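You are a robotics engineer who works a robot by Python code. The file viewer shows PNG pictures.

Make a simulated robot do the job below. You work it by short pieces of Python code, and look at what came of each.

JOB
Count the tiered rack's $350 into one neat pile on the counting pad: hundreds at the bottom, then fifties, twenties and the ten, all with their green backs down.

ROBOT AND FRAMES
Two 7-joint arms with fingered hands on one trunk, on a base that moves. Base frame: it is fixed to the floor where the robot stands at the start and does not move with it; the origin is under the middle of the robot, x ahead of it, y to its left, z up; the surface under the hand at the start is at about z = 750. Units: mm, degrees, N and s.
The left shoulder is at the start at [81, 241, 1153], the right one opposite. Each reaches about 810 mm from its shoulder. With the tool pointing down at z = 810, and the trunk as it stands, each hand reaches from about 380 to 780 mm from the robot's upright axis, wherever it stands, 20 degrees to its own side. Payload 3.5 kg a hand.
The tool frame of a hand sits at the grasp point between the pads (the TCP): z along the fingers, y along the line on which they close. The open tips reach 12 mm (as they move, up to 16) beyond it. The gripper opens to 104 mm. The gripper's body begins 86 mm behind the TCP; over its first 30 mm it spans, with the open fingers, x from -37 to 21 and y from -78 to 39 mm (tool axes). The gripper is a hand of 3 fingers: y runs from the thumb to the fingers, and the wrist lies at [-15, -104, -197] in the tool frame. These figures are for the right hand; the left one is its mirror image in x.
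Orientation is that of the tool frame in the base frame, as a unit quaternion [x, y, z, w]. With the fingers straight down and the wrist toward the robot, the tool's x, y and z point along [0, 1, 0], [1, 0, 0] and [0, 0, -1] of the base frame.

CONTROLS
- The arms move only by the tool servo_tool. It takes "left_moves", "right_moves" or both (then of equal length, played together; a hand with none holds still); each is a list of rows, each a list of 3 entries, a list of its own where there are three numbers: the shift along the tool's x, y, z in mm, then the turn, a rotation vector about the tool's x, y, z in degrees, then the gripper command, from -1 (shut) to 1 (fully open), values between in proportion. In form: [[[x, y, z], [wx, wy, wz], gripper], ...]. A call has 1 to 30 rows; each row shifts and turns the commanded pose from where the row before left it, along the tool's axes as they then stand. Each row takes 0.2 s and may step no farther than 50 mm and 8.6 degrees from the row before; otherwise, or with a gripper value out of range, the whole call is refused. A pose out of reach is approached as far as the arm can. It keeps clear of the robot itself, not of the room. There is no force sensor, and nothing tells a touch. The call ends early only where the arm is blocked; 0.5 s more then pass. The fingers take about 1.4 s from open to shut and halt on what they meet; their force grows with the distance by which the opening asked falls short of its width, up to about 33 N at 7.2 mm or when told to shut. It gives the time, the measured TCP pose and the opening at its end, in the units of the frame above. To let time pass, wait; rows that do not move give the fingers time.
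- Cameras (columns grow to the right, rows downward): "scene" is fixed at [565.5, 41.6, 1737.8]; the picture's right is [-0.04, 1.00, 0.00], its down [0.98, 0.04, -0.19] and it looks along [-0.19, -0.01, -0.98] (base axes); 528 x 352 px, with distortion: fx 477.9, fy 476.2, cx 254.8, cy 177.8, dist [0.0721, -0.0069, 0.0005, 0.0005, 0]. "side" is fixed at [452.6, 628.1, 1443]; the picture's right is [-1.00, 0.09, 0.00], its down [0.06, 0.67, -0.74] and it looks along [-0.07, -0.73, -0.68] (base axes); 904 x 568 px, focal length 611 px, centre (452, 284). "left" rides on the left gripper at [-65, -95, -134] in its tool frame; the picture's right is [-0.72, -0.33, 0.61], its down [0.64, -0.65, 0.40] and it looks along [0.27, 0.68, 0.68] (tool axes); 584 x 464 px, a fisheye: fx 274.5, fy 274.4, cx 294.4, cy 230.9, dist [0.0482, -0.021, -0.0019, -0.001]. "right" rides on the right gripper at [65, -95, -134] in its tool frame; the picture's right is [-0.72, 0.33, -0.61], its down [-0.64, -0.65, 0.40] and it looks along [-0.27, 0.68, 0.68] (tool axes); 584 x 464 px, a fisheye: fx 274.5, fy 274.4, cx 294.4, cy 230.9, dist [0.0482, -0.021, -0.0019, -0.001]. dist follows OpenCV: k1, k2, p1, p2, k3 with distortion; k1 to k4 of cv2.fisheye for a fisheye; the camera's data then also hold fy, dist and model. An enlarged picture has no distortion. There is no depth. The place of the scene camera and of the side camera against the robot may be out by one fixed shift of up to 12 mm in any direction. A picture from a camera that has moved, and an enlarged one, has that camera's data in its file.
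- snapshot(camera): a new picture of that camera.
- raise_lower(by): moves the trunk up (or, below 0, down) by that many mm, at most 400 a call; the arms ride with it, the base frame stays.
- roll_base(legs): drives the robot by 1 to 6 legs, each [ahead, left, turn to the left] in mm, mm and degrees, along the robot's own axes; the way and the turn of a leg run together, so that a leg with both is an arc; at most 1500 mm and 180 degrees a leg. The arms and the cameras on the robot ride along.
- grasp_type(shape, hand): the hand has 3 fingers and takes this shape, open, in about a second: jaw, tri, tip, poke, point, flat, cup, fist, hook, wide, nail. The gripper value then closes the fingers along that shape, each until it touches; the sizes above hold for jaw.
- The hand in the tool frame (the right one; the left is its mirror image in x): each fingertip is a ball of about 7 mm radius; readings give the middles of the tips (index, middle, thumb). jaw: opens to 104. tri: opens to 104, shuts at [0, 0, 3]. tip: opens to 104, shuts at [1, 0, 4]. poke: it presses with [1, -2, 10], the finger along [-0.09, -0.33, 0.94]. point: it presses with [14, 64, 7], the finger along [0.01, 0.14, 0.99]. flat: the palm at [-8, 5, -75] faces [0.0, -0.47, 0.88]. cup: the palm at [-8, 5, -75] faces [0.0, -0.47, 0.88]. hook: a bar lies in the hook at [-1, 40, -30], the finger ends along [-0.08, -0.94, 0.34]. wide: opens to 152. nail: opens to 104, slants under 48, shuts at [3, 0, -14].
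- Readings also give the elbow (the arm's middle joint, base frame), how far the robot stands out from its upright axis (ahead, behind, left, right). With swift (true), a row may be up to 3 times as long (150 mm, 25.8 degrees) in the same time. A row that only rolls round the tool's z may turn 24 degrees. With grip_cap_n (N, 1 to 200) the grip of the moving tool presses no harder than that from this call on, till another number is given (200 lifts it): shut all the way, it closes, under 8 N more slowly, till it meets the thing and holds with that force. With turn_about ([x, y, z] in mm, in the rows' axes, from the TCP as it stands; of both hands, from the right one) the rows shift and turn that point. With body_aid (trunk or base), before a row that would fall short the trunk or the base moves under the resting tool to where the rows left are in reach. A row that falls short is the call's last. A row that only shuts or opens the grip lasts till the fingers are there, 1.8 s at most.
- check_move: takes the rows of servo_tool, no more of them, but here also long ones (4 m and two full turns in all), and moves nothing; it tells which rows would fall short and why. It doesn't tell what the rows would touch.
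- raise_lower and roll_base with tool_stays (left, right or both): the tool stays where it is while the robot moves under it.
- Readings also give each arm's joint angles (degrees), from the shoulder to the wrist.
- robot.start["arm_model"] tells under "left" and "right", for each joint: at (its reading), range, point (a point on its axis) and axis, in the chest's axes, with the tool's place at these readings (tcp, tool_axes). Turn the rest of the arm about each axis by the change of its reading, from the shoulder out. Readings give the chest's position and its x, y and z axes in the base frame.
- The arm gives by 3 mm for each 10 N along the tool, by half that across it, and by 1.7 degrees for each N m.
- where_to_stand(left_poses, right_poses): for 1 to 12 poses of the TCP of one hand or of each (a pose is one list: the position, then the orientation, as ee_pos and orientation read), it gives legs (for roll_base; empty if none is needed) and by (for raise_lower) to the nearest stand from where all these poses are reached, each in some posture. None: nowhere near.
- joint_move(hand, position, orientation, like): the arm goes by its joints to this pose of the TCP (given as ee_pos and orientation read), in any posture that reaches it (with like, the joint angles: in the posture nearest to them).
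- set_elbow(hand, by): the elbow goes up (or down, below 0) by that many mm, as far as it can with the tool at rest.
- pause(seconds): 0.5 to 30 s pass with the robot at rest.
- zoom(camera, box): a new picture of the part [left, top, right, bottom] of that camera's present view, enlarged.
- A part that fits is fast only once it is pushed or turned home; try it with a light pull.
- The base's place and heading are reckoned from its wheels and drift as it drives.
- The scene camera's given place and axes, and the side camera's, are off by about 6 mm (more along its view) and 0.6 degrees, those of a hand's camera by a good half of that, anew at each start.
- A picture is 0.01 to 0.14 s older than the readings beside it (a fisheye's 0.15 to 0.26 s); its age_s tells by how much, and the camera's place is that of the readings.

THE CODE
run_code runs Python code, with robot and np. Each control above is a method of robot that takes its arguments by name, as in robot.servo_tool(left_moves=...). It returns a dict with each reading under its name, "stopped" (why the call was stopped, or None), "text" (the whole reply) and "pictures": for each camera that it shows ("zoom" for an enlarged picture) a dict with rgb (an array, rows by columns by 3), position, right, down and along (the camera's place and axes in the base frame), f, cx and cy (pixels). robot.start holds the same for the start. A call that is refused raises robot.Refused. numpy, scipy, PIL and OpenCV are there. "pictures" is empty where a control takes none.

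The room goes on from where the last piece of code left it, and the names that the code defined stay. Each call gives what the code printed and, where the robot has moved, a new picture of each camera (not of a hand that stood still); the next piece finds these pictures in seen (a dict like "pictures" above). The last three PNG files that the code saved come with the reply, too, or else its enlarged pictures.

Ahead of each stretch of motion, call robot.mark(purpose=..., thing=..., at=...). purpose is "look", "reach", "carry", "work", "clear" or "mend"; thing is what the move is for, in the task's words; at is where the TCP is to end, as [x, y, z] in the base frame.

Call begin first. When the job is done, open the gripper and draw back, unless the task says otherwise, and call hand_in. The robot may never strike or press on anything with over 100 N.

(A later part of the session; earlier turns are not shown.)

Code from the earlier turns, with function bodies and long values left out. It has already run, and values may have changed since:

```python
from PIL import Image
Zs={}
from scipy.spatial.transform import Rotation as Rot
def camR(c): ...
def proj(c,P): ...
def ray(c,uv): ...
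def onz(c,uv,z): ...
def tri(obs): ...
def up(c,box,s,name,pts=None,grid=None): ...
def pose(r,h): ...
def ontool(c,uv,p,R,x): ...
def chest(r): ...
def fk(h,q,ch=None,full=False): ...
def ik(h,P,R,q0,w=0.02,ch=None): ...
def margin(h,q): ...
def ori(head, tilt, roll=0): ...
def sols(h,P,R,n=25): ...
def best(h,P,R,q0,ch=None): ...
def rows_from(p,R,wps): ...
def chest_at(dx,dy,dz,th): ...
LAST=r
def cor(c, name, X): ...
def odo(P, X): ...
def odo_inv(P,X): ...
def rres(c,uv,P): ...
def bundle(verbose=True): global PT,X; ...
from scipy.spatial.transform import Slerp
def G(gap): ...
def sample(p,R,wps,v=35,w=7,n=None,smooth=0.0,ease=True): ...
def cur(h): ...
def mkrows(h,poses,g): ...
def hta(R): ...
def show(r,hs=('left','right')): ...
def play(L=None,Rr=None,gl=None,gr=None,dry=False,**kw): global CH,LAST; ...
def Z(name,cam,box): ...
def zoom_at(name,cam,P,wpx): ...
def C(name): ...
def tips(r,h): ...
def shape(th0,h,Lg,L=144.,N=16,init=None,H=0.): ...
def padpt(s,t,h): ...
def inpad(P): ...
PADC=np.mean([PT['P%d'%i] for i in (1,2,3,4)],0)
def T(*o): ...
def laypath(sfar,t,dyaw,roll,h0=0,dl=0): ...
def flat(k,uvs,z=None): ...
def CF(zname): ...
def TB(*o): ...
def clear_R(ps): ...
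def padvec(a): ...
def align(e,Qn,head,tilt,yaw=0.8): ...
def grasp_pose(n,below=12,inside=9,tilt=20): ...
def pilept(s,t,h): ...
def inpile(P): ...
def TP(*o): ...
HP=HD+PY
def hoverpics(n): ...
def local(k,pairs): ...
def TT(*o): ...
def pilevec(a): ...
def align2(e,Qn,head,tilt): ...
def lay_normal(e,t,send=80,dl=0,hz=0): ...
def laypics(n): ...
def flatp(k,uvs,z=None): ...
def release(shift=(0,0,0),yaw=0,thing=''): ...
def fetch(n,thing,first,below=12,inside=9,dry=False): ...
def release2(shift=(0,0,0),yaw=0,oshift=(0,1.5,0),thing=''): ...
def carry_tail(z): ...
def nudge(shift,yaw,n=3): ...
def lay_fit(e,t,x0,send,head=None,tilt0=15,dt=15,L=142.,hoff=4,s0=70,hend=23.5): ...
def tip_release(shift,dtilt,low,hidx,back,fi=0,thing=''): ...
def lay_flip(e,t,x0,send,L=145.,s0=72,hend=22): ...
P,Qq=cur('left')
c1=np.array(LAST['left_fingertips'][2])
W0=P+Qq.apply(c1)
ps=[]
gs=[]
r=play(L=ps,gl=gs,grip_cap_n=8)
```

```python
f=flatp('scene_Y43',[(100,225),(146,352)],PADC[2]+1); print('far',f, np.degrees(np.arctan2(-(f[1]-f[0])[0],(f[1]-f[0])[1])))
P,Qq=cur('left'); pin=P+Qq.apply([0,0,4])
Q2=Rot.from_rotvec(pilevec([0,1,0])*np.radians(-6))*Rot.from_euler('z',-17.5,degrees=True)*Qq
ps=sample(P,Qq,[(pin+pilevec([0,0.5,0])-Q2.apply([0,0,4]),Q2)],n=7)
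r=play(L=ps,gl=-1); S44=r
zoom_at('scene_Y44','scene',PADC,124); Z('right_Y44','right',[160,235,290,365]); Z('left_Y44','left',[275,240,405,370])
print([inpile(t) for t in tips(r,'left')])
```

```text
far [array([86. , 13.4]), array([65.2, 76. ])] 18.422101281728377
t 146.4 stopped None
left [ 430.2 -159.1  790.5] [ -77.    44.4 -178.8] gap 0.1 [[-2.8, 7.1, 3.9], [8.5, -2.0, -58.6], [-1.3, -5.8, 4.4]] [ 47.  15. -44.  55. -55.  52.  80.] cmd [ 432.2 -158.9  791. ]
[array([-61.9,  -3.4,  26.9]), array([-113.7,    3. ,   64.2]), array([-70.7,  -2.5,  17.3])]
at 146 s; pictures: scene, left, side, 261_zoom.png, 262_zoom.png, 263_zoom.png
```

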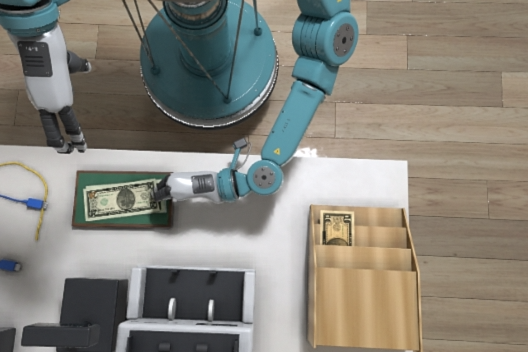

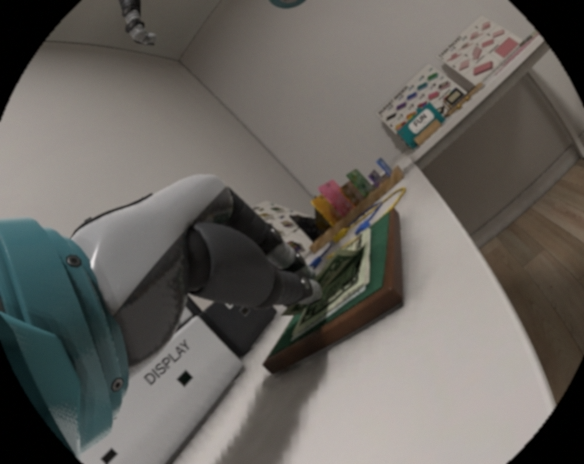

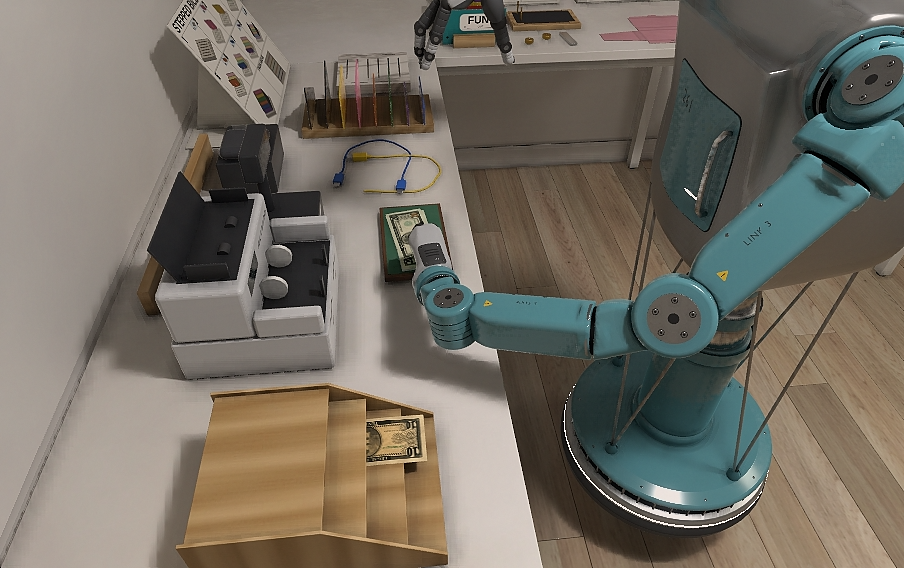

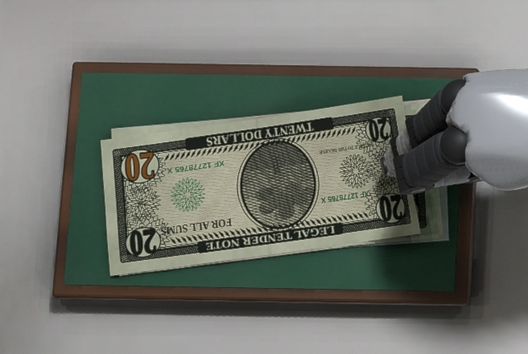

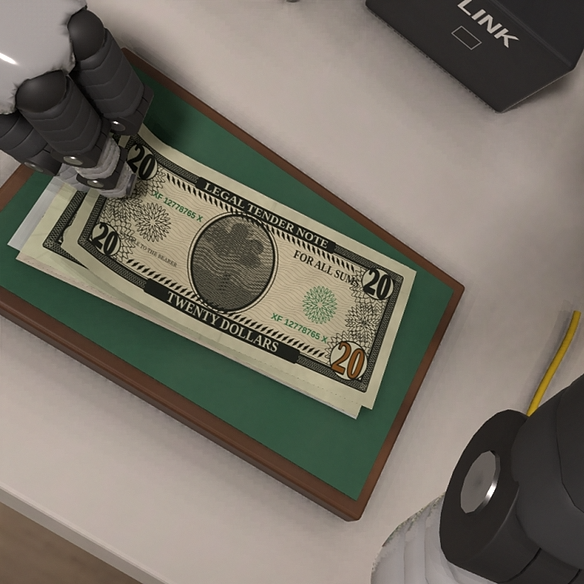

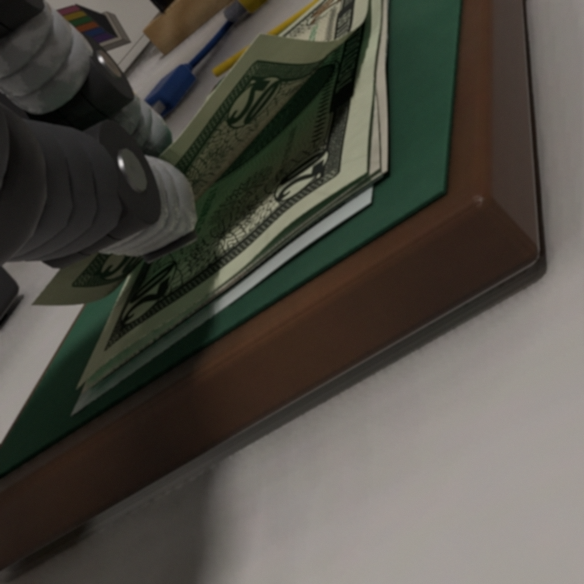

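```python
print('far',flatp('scene_Y44',[(101,140),(110,276)],PADC[2]+2.3))
r=nudge((-4.5,0,0),-1.7,3); S45=r
zoom_at('scene_Y45','scene',PADC,124); Z('right_Y45','right',[160,235,290,365]); Z('left_Y45','left',[275,240,405,370])
print([inpile(t) for t in tips(r,'left')])
```

```text
far [array([ 84.5, -27.9]), array([81.2, 38.5])]
t 147.5 stopped None
left [ 430.3 -154.9  790.8] [ -78.5   44.4 -178.8] gap 0.1 [[-2.8, 7.1, 3.9], [8.5, -2.0, -58.6], [-1.3, -5.8, 4.4]] [ 48.  15. -44.  53. -55.  55.  80.] cmd [ 431.7 -154.5  791. ]
[array([-66.1,  -3. ,  27.2]), array([-117.7,    4.7,   64.6]), array([-74.9,  -1.9,  17.6])]
at 147 s; pictures: scene, left, side, 266_zoom.png, 267_zoom.png, 268_zoom.png
```

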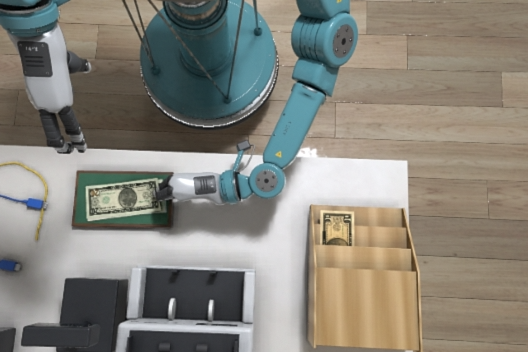

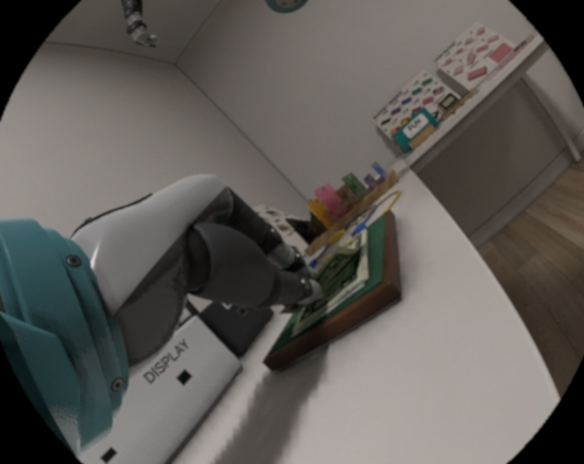

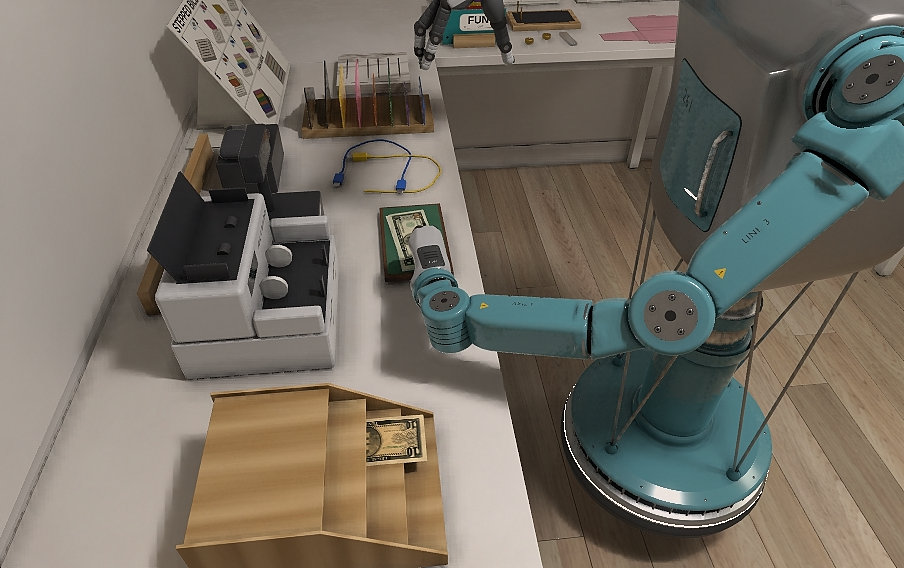

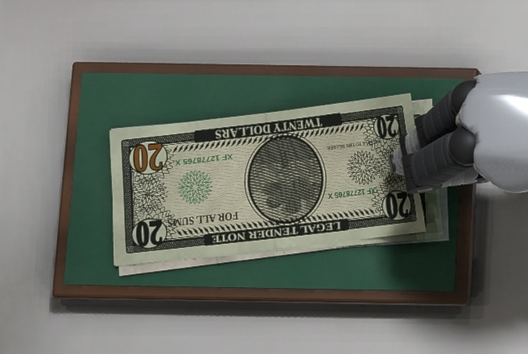

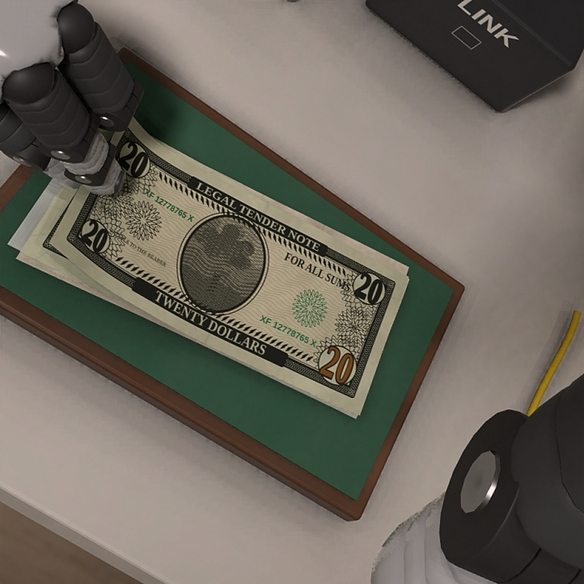

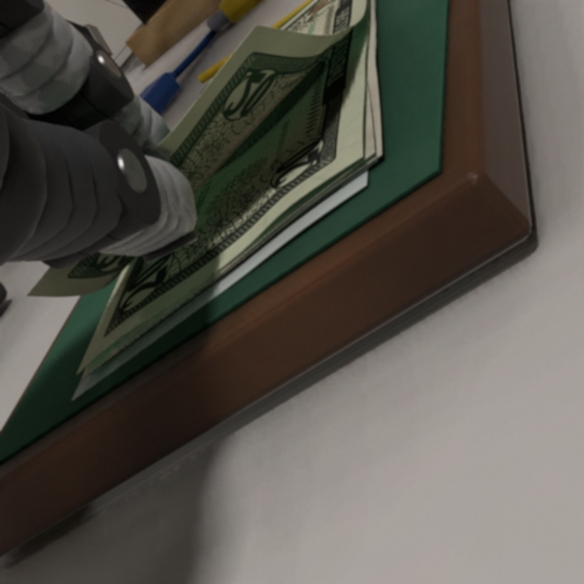

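```python
print('far',flatp('scene_Y45',[(109,130),(113,266)],PADC[2]+2.3))
P,Qq=cur('left')
robot.mark(purpose='clear',thing='second twenty on the pile',at=(P+pilevec([-20,0,2])).tolist())
P2=P+pilevec([0,0,2])
r=play(L=[(P2,Qq)]*3,gl=G(8)); S46=r
zoom_at('scene_Y46','scene',PADC,124); Z('right_Y46','right',[160,235,290,365]); Z('left_Y46','left',[275,240,405,370])
print([inpile(t) for t in tips(r,'left')])
```

```text
far [array([ 80.5, -32.5]), array([79.7, 33.8])]
t 148.6 stopped None
left [ 428.9 -154.3  793.5] [ -78.5   44.4 -178.7] gap 10.9 [[-0.7, 12.2, 3.0], [9.2, -4.1, -46.8], [-0.1, -12.3, 2.9]] [ 48.  15. -44.  54. -55.  55.  80.] cmd [ 431.7 -154.5  793. ]
[array([-64.1,  -2.1,  34.2]), array([-111.5,    4.7,   57.5]), array([-81.3,  -2.2,  16.7])]
at 149 s; pictures: scene, left, side, 271_zoom.png, 272_zoom.png, 273_zoom.png
```

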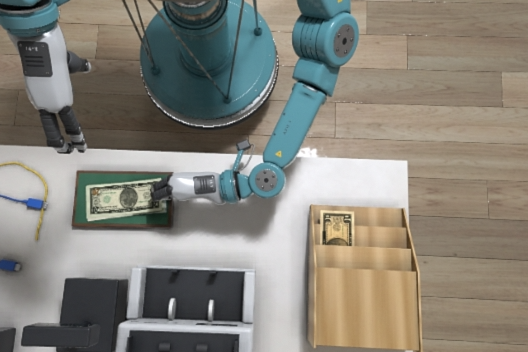

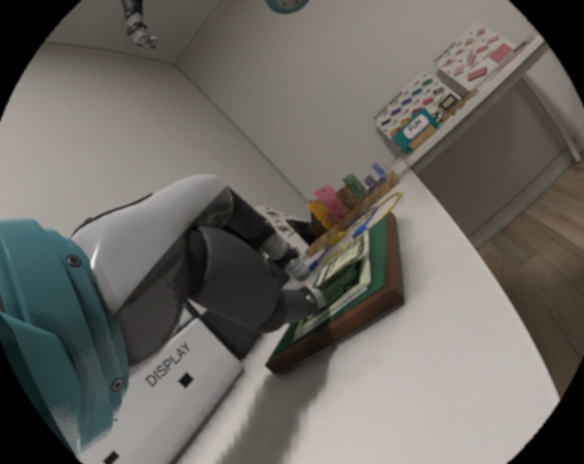

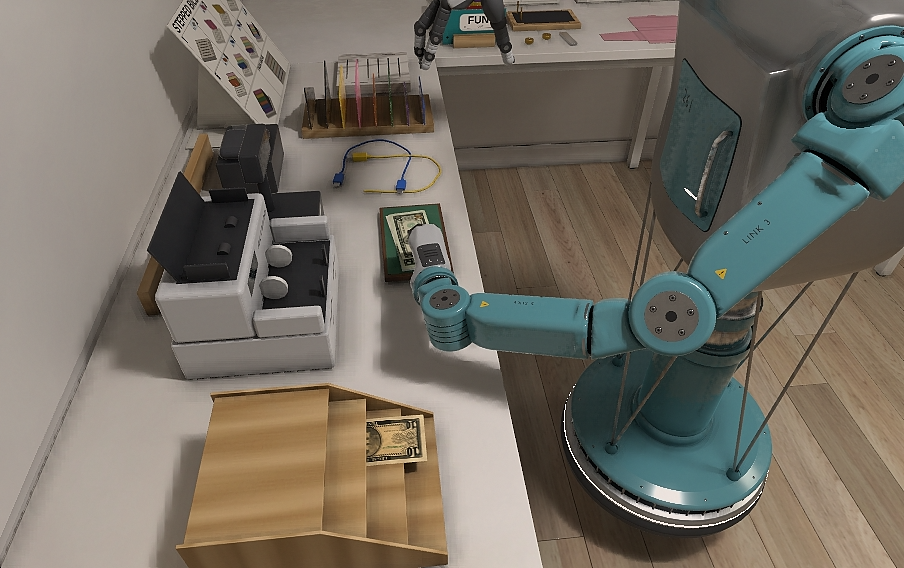

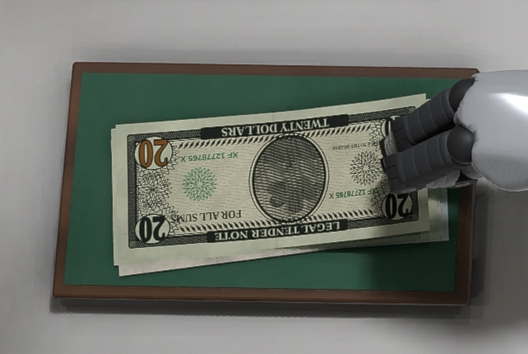

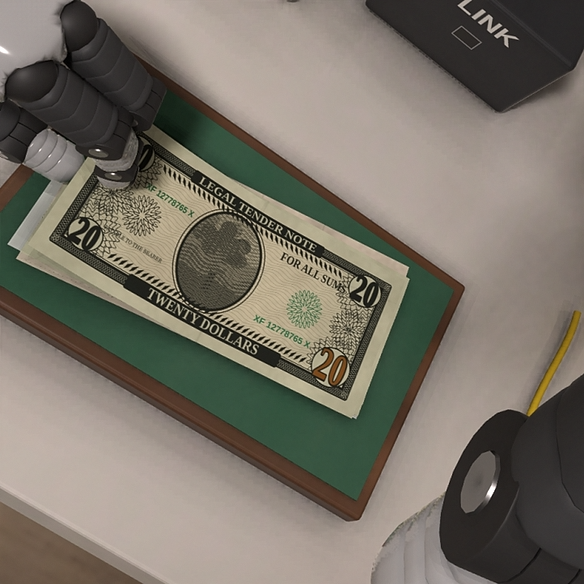

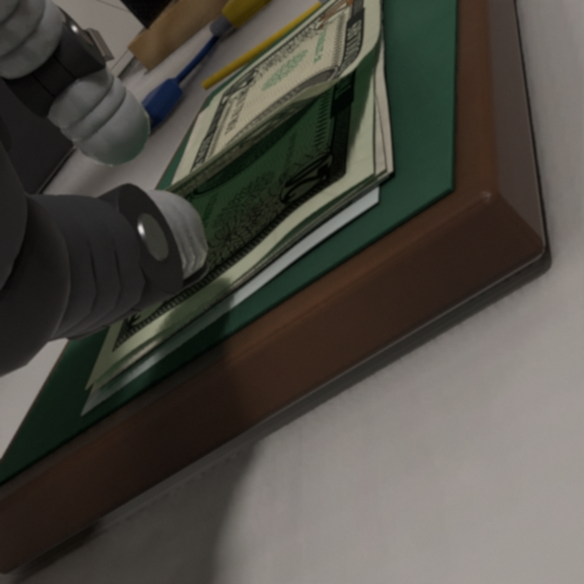

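```python
P,Qq=cur('left')
Q2=Rot.from_rotvec(pilevec([0,1,0])*np.radians(8))*Qq
ps=[(P+pilevec([-4,0,-0.5]),Qq),(P+pilevec([-12,0,-0.5]),Qq),(P+pilevec([-20,0,10]),Slerp([0,1],Rot.concatenate([Qq,Q2]))(0.5)),(P+pilevec([-26,0,28]),Q2)]
robot.mark(purpose='clear',thing='second twenty on the pile',at=ps[-1][0].tolist())
r=play(L=ps,gl=G(8)); S47=r
zoom_at('scene_Y47','scene',PADC,124); Z('right_Y47','right',[160,235,290,365])
```

```text
t 149.9 stopped None
left [ 427.7 -129.   819.3] [ -77.5   52.3 -177.6] gap 9.3 [[-0.4, 10.2, 4.4], [9.2, -4.1, -46.8], [0.3, -11.4, 3.4]] [ 52.  24. -51.  68. -61.  49.  96.] cmd [ 428.4 -128.7  821. ]
at 150 s; pictures: scene, left, side, 276_zoom.png, 277_zoom.png
```

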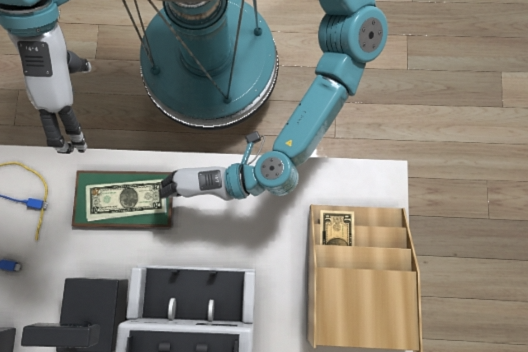

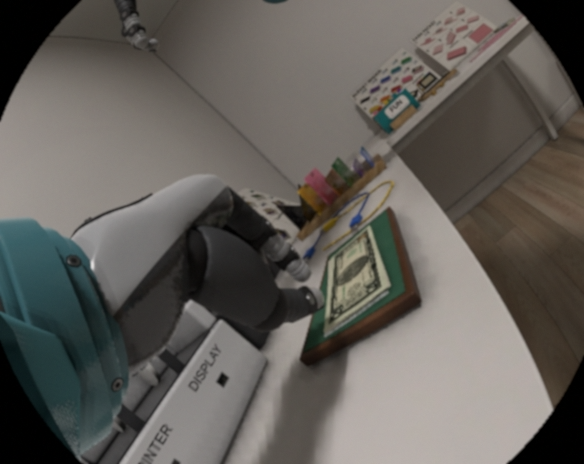

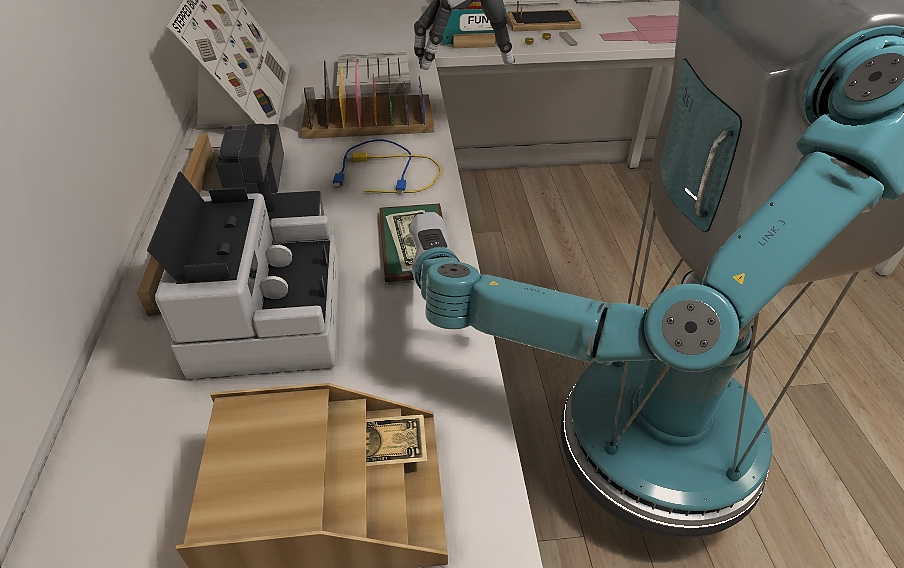

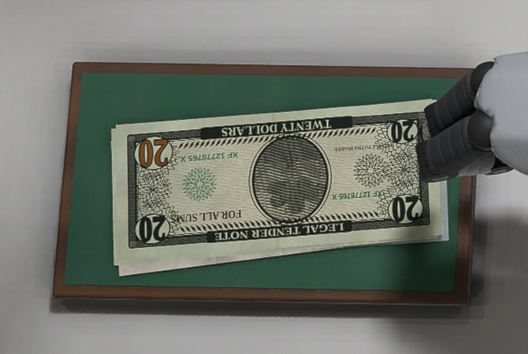

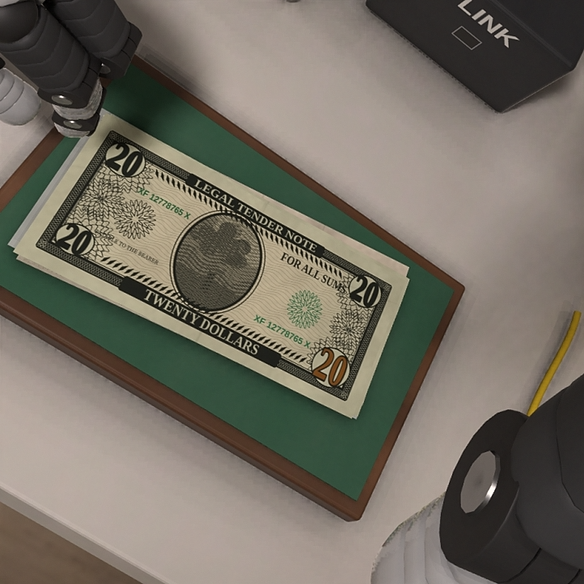

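```python
Pg,Qg=grasp_pose('R2',11.5,8.5)
w=[([412,-35,862],ori(68,92,-2)),([395,85,862],ori(28,50)),(Pg+[-62,-14,13],ori(4,23),32),(Pg+[-32,0,0.5],Qg,18),(Pg,Qg,12)]
ps=sample(*cur('left'),w,v=42,w=8,smooth=0.5); print(len(ps),Pg)
rc=robot.check_move(left_moves=mkrows('left',ps,G(40))); print(rc['text'])
assert 'every row' in rc['text']
robot.mark(purpose='reach',thing='ten on the second tier',at=Pg.tolist())
r=play(L=ps+[ps[-1]]*2,gl=[G(20)]+[G(40)]*(len(ps))+[-1],grip_cap_n=8); S48=r
print(tips(r,'left'))
zoom_at('side_L48','side',[465,199,800],200); zoom_at('scene_L48','scene',[465,199,800],110); zoom_at('scene_P6','scene',PADC,124)
```

```text
24 [463.3 197.6 809.3]
every row is in reach
left fingertips at the last pose, as now bent (base frame): [[463.0, 198.0, 798.0], [420.0, 188.0, 829.0], [470.0, 197.0, 820.0]]
t 157.1 stopped None
left [461.6 196.1 810.1] [ 0.4 20.1  0.1] gap 0.1 [[-2.4, 3.6, 4.5], [9.2, -4.1, -46.8], [-0.2, -8.9, 4.4]] [  74.   61.  -90.  101. -137.   50.   60.] cmd [463.3 197.6 809.3]
[[464.6 198.5 805.2]
 [419.1 186.6 830. ]
 [468.8 196.3 816.9]]
at 157 s; pictures: scene, left, side, 281_zoom.png, 282_zoom.png, 283_zoom.png
```

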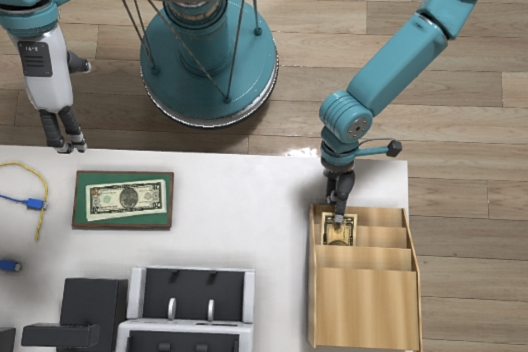

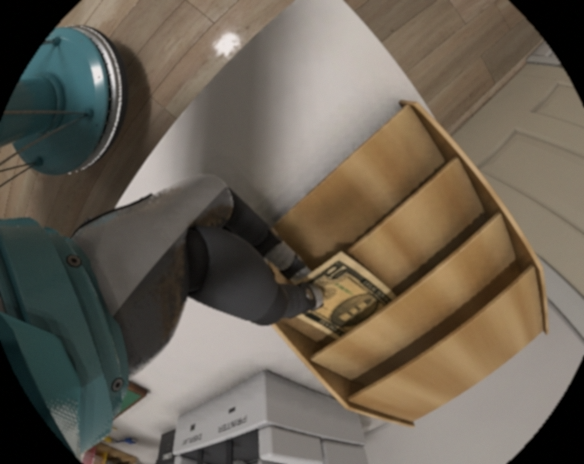

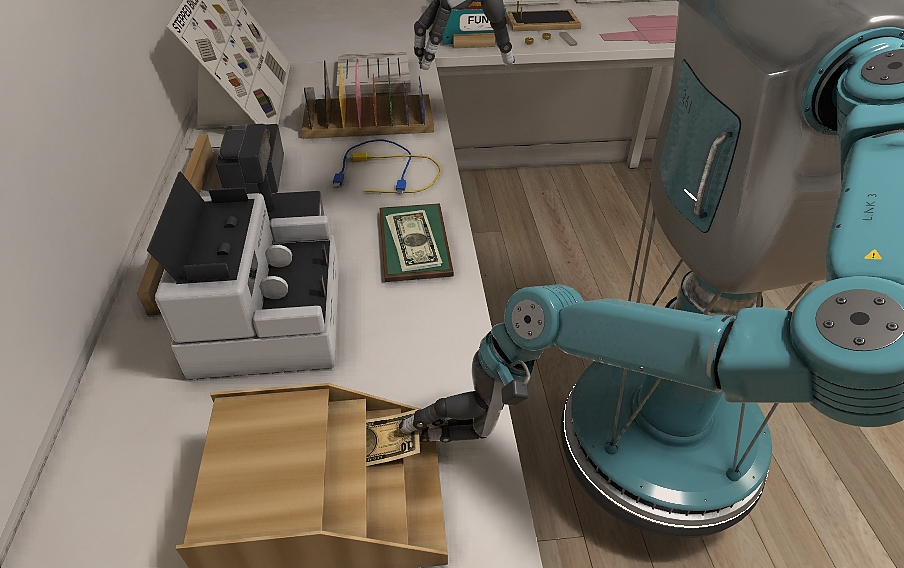

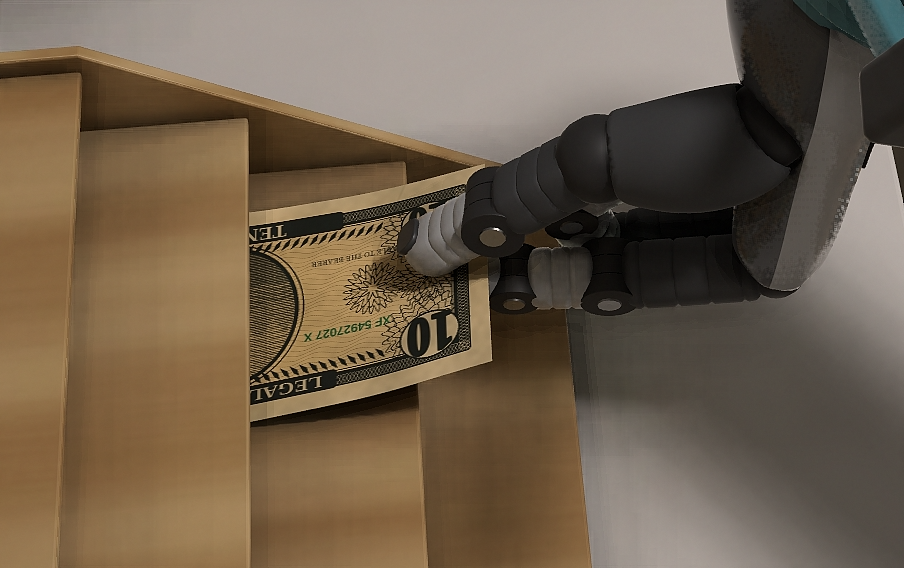

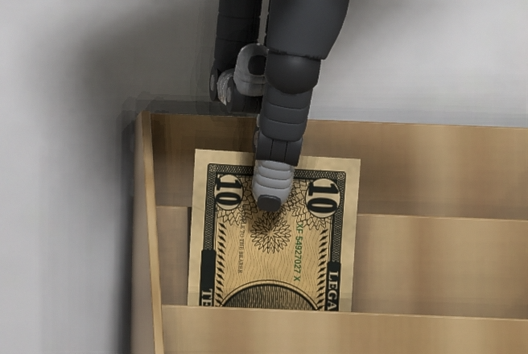

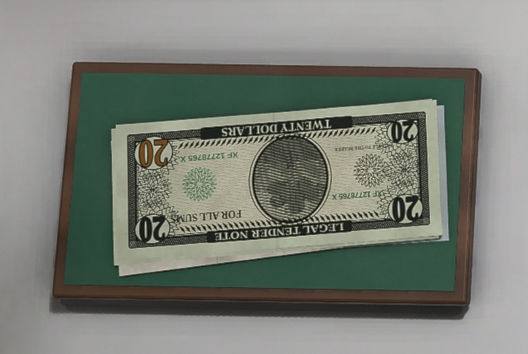

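```python
hov=pilept(-3,-2.5,139)
wp=[([432,198,824],ori(0.5,19,-2),20),([400,197,852],ori(0.5,17,-5),24),([384,194,902],ori(-1,15,-8),30),([380,165,942],ori(-11,15,-9),36),([388,90,947],ori(-33,15,-9)),([403,-30,938],ori(-62,15,-9)),(pilept(-40,-2.5,153),ori(HP+2,15,-10),30),(hov,ori(HP+3,15,-10),18)]
ps=sample(*cur('left'),wp,v=42,w=8,smooth=0.7); print(len(ps),clear_R(ps).min())
rc=robot.check_move(left_moves=mkrows('left',ps,-1)); print(rc['text'])
assert 'every row' in rc['text']
robot.mark(purpose='carry',thing='ten to the top of the pile',at=pilept(-62,-2,24).tolist())
r=play(L=ps,gl=-1); S49=r
Z('side_H49','side',[365,160,465,235]); Z('scene_H49','scene',[60,162,150,228]); Z('right_H49','right',[205,235,305,345]); Z('left_H49','left',[285,205,395,315])
print([inpile(t) for t in tips(r,'left')])
```

```text
22 76.0
every row is in reach
left fingertips at the last pose, as now bent (base frame): [[438.0, -228.0, 899.0], [420.0, -184.0, 922.0], [439.0, -232.0, 912.0]]
t 162.6 stopped None
left [ 436.4 -225.6  904.9] [-79.8  15.2 -10. ] gap 0.1 [[-1.9, 3.6, 3.7], [8.3, -2.8, -58.7], [1.6, -9.8, 3.3]] [ 84.  17. -84.  75. -82.  56. -24.] cmd [ 437.5 -225.6  904.9]
[array([ -0.6,  -2.2, 134.2]), array([-58.2, -14. , 158.4]), array([  2.7,  -3.2, 147.7])]
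at 163 s; pictures: scene, left, side, 288_zoom.png, 289_zoom.png, 290_zoom.png
```

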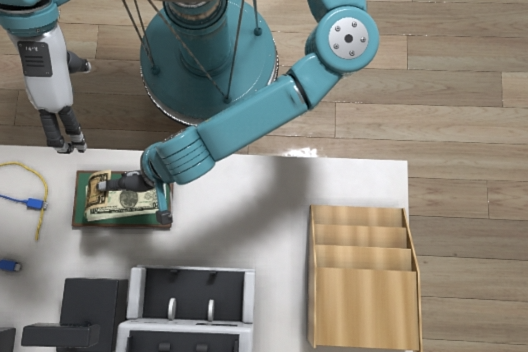

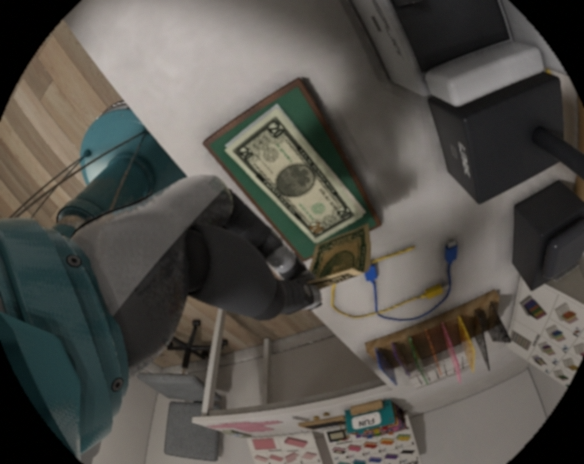

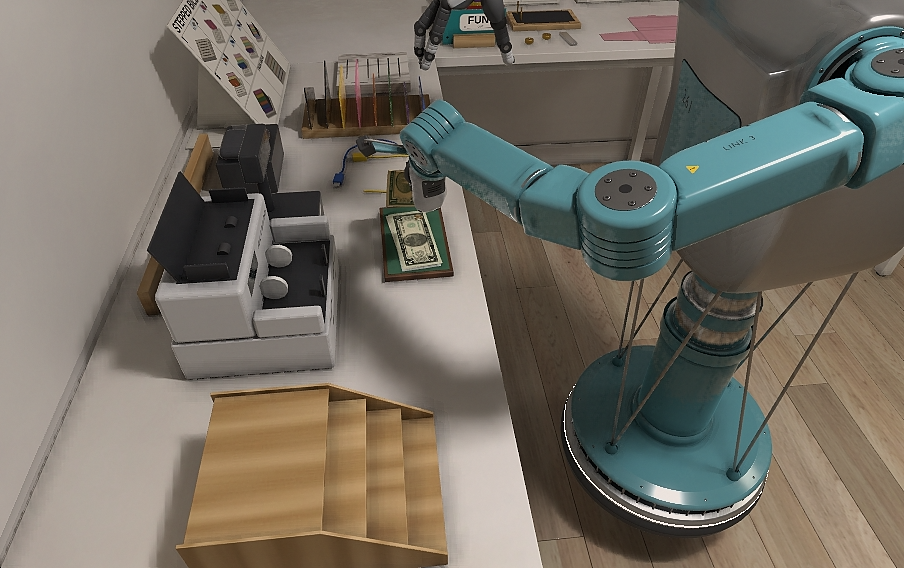

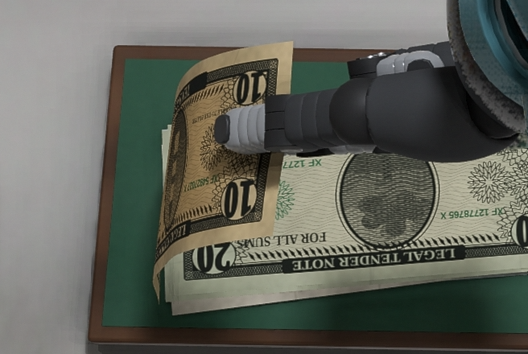

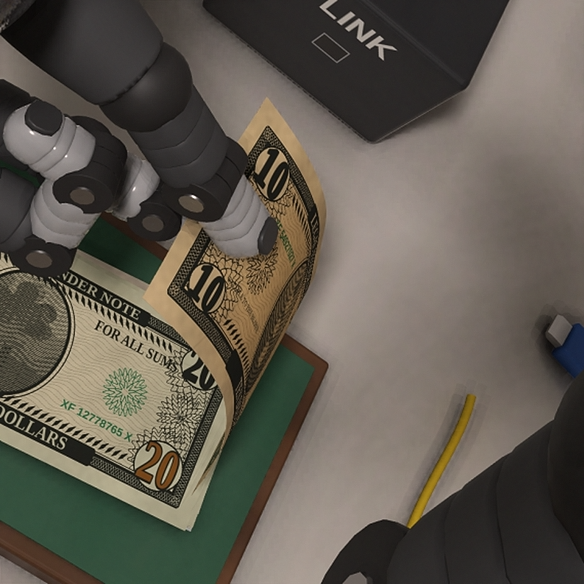

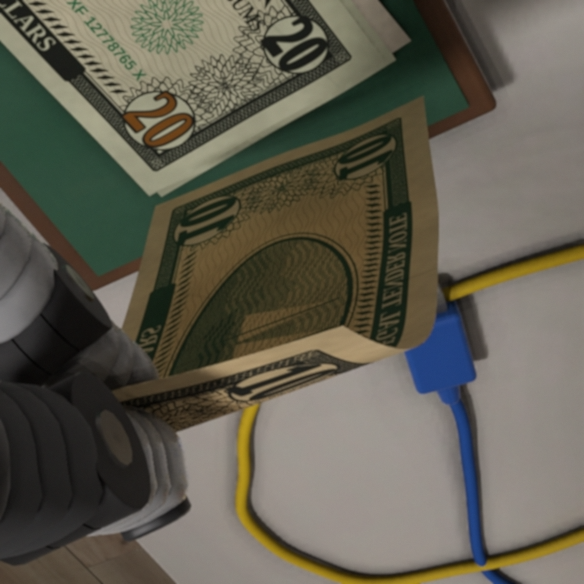

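```python
tw2=flatp('scene_P6',[(116,125),(118,261),(440,235),(436,99)],PADC[2]+2.3); print(tw2)
cl=local('left_H49',[((149,196),pilept(*tw2[0],2.3)),((469,104),PT['P1']-[0,0,1.5]),((98,275),PT['P2']-[0,0,1.5])]); print(cl['position']-C('left_H49')['position'])
cr=local('right_H49',[((182,529),pilept(*tw2[0],2.3))]); print(cr['position']-C('right_H49')['position'])
print('na',TT(('scene_H49',(294,41)),(cr,(145,291))))
print('nb',TT(('scene_H49',(274,244)),(cr,(268,96))))
print('fa',TT((cl,(156,205)),(cr,(198,498))))
print('fb',TT((cl,(424,97)),('scene_H49',(159,305))))
Image.fromarray(Zs['side_H49']['rgb']).save('a.png')
```

```text
[array([ 77.1, -34.6]), array([77.3, 31.6]), array([-76.9,  31.8]), array([-78.1, -34.7])]
[ 0.8  1.7 -1.8]
[ 0.5 -1.   0.5]
na (array([-12.7, -30.2, 145.9]), array([0.8, 0.8]))
nb (array([ -4.4,  36.7, 146.6]), array([1.1, 1.1]))
fa (array([ 71.2, -28.6,  16.5]), array([1.7, 1.7]))
fb (array([74.4, 37.5, 23.5]), array([0.2, 0.2]))
at 163 s; pictures: a.png
```

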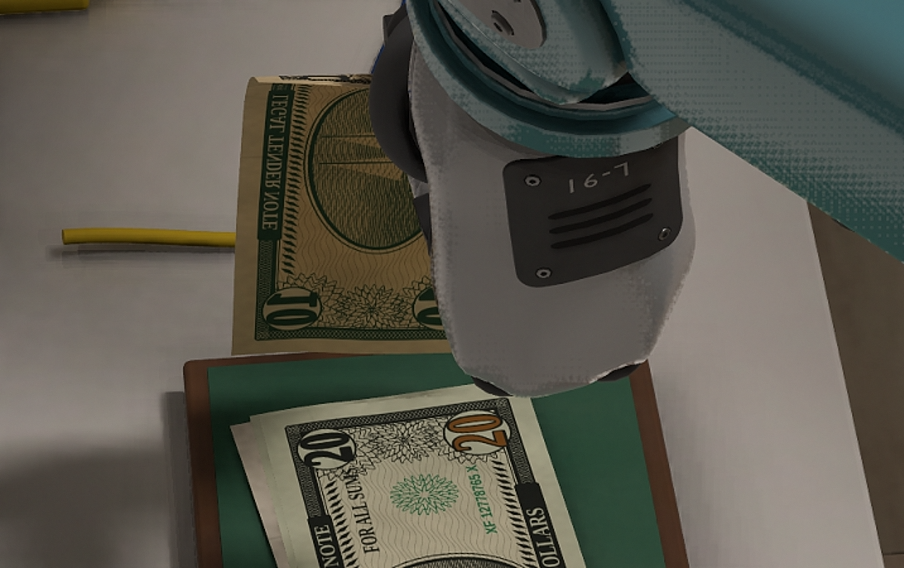

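```python
ps=lay_fit([0.09,1,0.07],-4.3,71.8,78.8,L=144.,hoff=-1.5,hend=21.5); print(len(ps),[inpile(a)[2].round() for a,b in ps],hta(ps[1][1]),hta(ps[-1][1]))
r=play(L=ps,gl=-1); S50=r
laypics('50'); print([inpile(t) for t in tips(r,'left')])
```

```text
th0 32.5115049236351 drop 122.53337961662716 off [  0.5  -6.8 -16. ]
[[-6.0, -5.0, 134.0], [-6.0, -5.0, 125.0], [-16.0, -5.0, 119.0], [-27.0, -5.0, 111.0], [-39.0, -5.0, 100.0], [-47.0, -5.0, 91.0], [-57.0, -5.0, 73.0], [-60.0, -5.0, 58.0], [-62.0, -5.0, 43.0], [-63.0, -5.0, 34.0], [-64.0, -5.0, 25.0]]
13 [np.float64(136.0), np.float64(131.0), np.float64(124.0), np.float64(117.0), np.float64(109.0), np.float64(100.0), np.float64(90.0), np.float64(78.0), np.float64(66.0), np.float64(53.0), np.float64(41.0), np.float64(30.0), np.float64(25.0)] [-75.6  15.3 -14.1] [-74.8  30.2 -12. ]
t 165.6 stopped None
left [ 426.3 -164.   791.4] [-75.1  30.1 -11.9] gap 0.1 [[-1.9, 3.6, 3.7], [8.3, -2.8, -58.7], [1.6, -9.8, 3.3]] [ 81.  18. -93.  72. -88.  57. -18.] cmd [ 427.5 -165.7  790.9]
[array([-64.4,  -4.5,  20.2]), array([-112.6,  -19.6,   58.8]), array([-57.8,  -4.3,  32.4])]
at 167 s; pictures: scene, left, side, 293_zoom.png, 294_zoom.png, 295_zoom.png
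```

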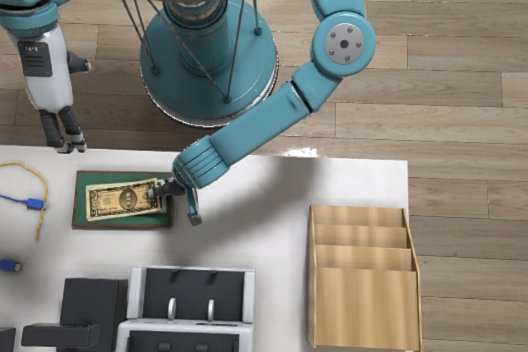

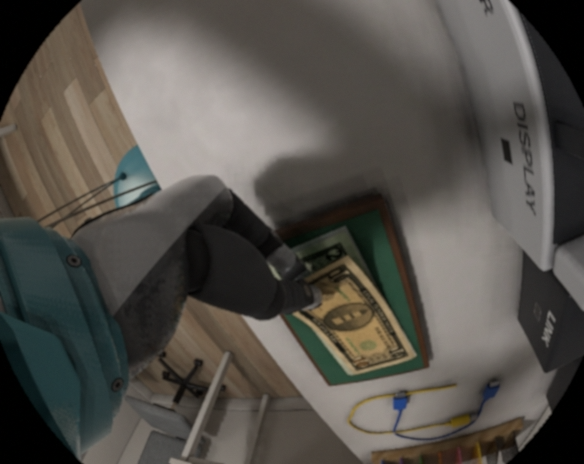

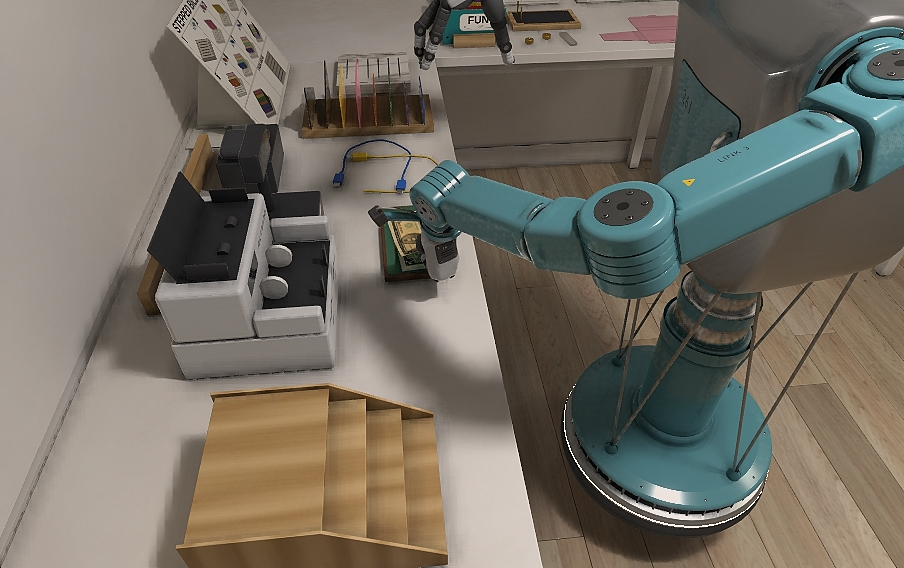

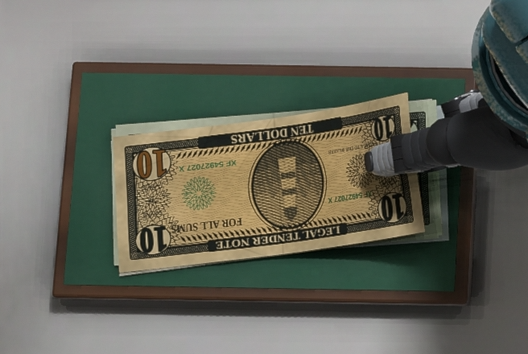

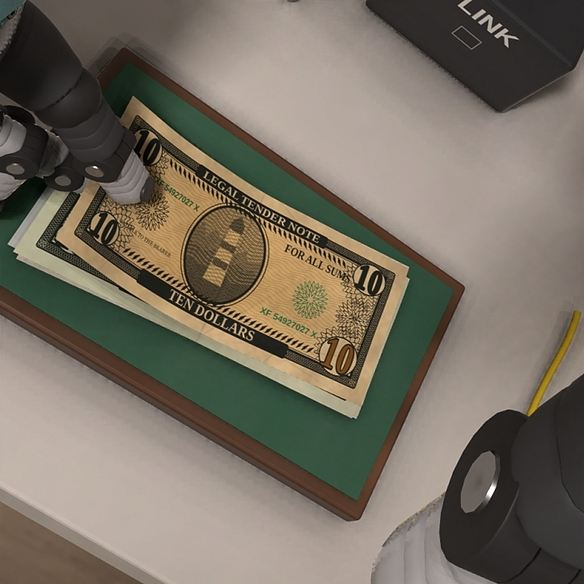

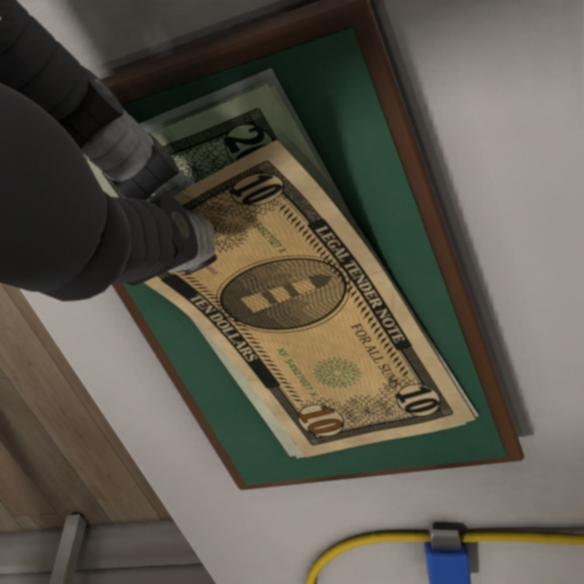

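```python
print('far',flatp('scene_Y50',[(111,137),(119,273)],PADC[2]+3))
r=nudge((0.5,0,-1),-2.0,2)
zoom_at('scene_Y51','scene',PADC,124)
r=tip_release((0,0,0),20,2.5,14.5,[2,5],thing='ten on the pile'); S52=r
zoom_at('scene_Y52','scene',PADC,124); Z('left_Y52','left',[240,200,440,440])
print([inpile(t) for t in tips(r,'left')])
```

```text
far [array([ 79.4, -28.8]), array([76.7, 37.5])]
t 170.9 stopped None
left [ 426.6 -168.2  790.1] [-76.9  30.1 -12. ] gap 0.1 [[-1.9, 3.6, 3.7], [8.3, -2.8, -58.7], [1.6, -9.8, 3.3]] [ 81.  17. -93.  70. -87.  58. -21.] cmd [ 427.7 -166.2  789.9]
[[-74.7, 50.1, -8.9], [-74.7, 50.1, -8.9]] 52.0
t 173.0 stopped None
left [ 429.4 -166.5  789. ] [-75.  50.  -9.] gap 13.7 [[-0.9, 14.3, 3.4], [8.8, -4.5, -46.8], [0.3, -14.7, 3.2]] [ 88.   4. -99.  59. -89.  74. -13.] cmd [ 431.3 -166.8  791.9]
[array([-71.1,  -5.5,  11.3]), array([-86.9, -14.3,  62.7]), array([-49.8,   0.7,  30. ])]
at 173 s; pictures: scene, left, side, 298_zoom.png, 300_zoom.png, 301_zoom.png
```

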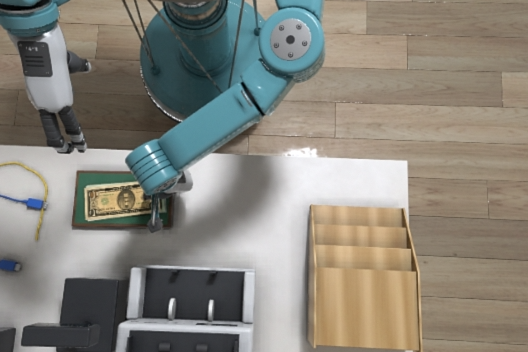

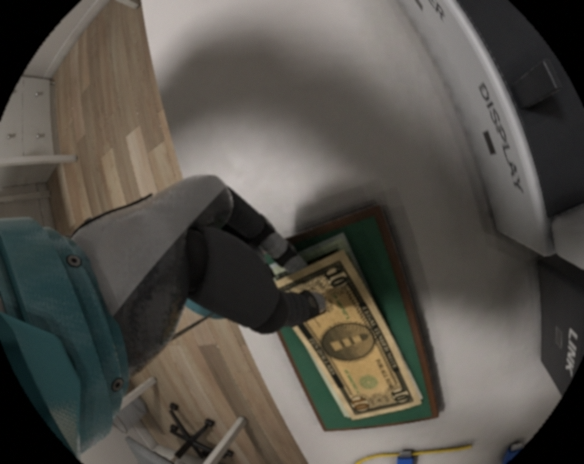

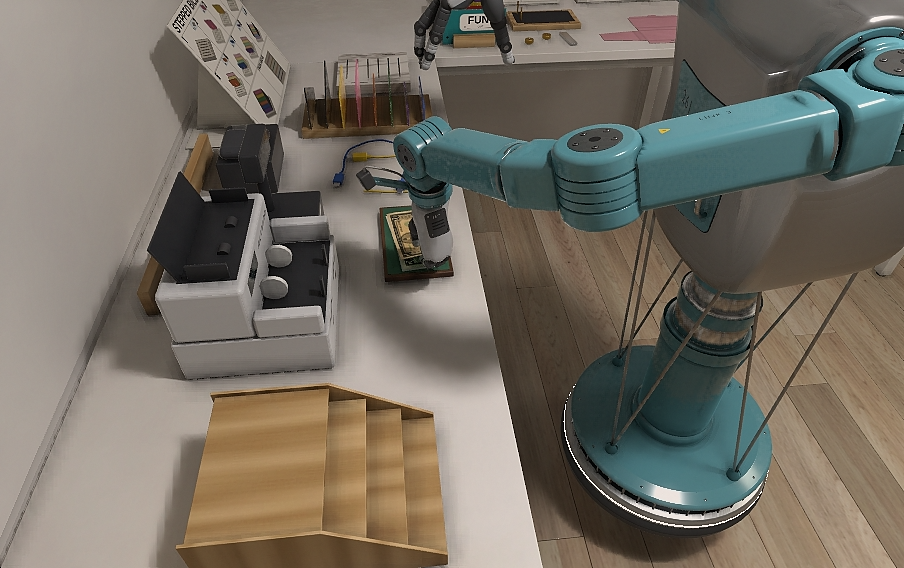

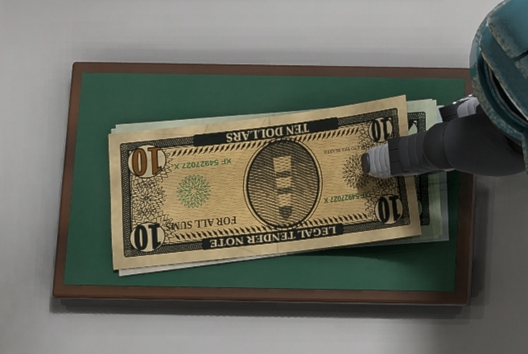

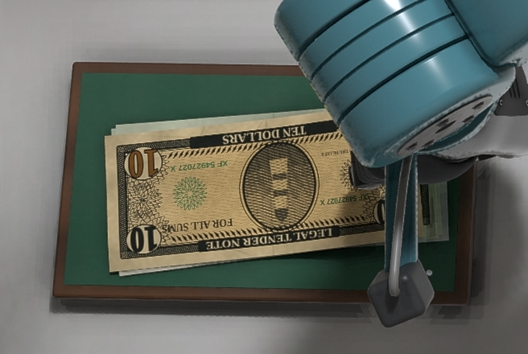

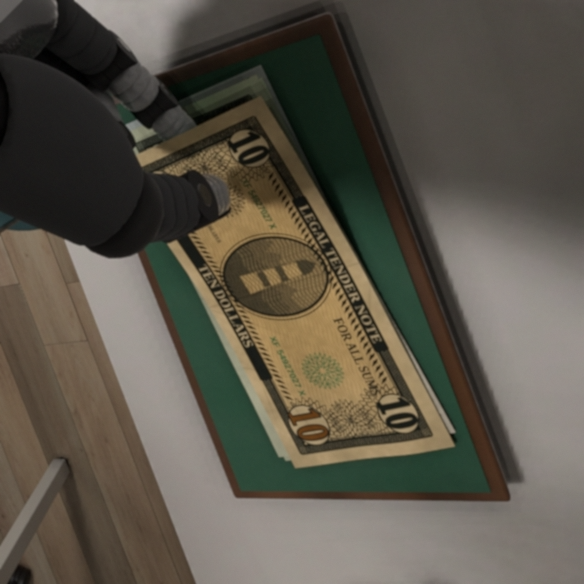

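```python
P,Qq=cur('left')
r=play(L=[(P+pilevec([-2,0,2]),Qq),(P+pilevec([-8,0,2.3]),Qq),(P+pilevec([-18,0,2.5]),Qq)],gl=G(13)); S53=r
zoom_at('scene_Y53','scene',PADC,124); Z('left_Y53','left',[240,200,440,440])
print([inpile(t) for t in tips(r,'left')])
```

```text
t 174.1 stopped None
left [ 428.7 -149.4  794.1] [-74.9  50.1  -9. ] gap 13.8 [[-0.9, 14.3, 3.4], [8.8, -4.5, -46.8], [0.3, -14.7, 3.2]] [ 88.   8. -99.  63. -89.  74. -13.] cmd [ 429.  -149.   794.4]
[array([-88.2,  -4. ,  16.4]), array([-103.9,  -12.9,   67.8]), array([-66.8,   2.2,  35.1])]
at 174 s; pictures: scene, left, side, 304_zoom.png, 305_zoom.png
```

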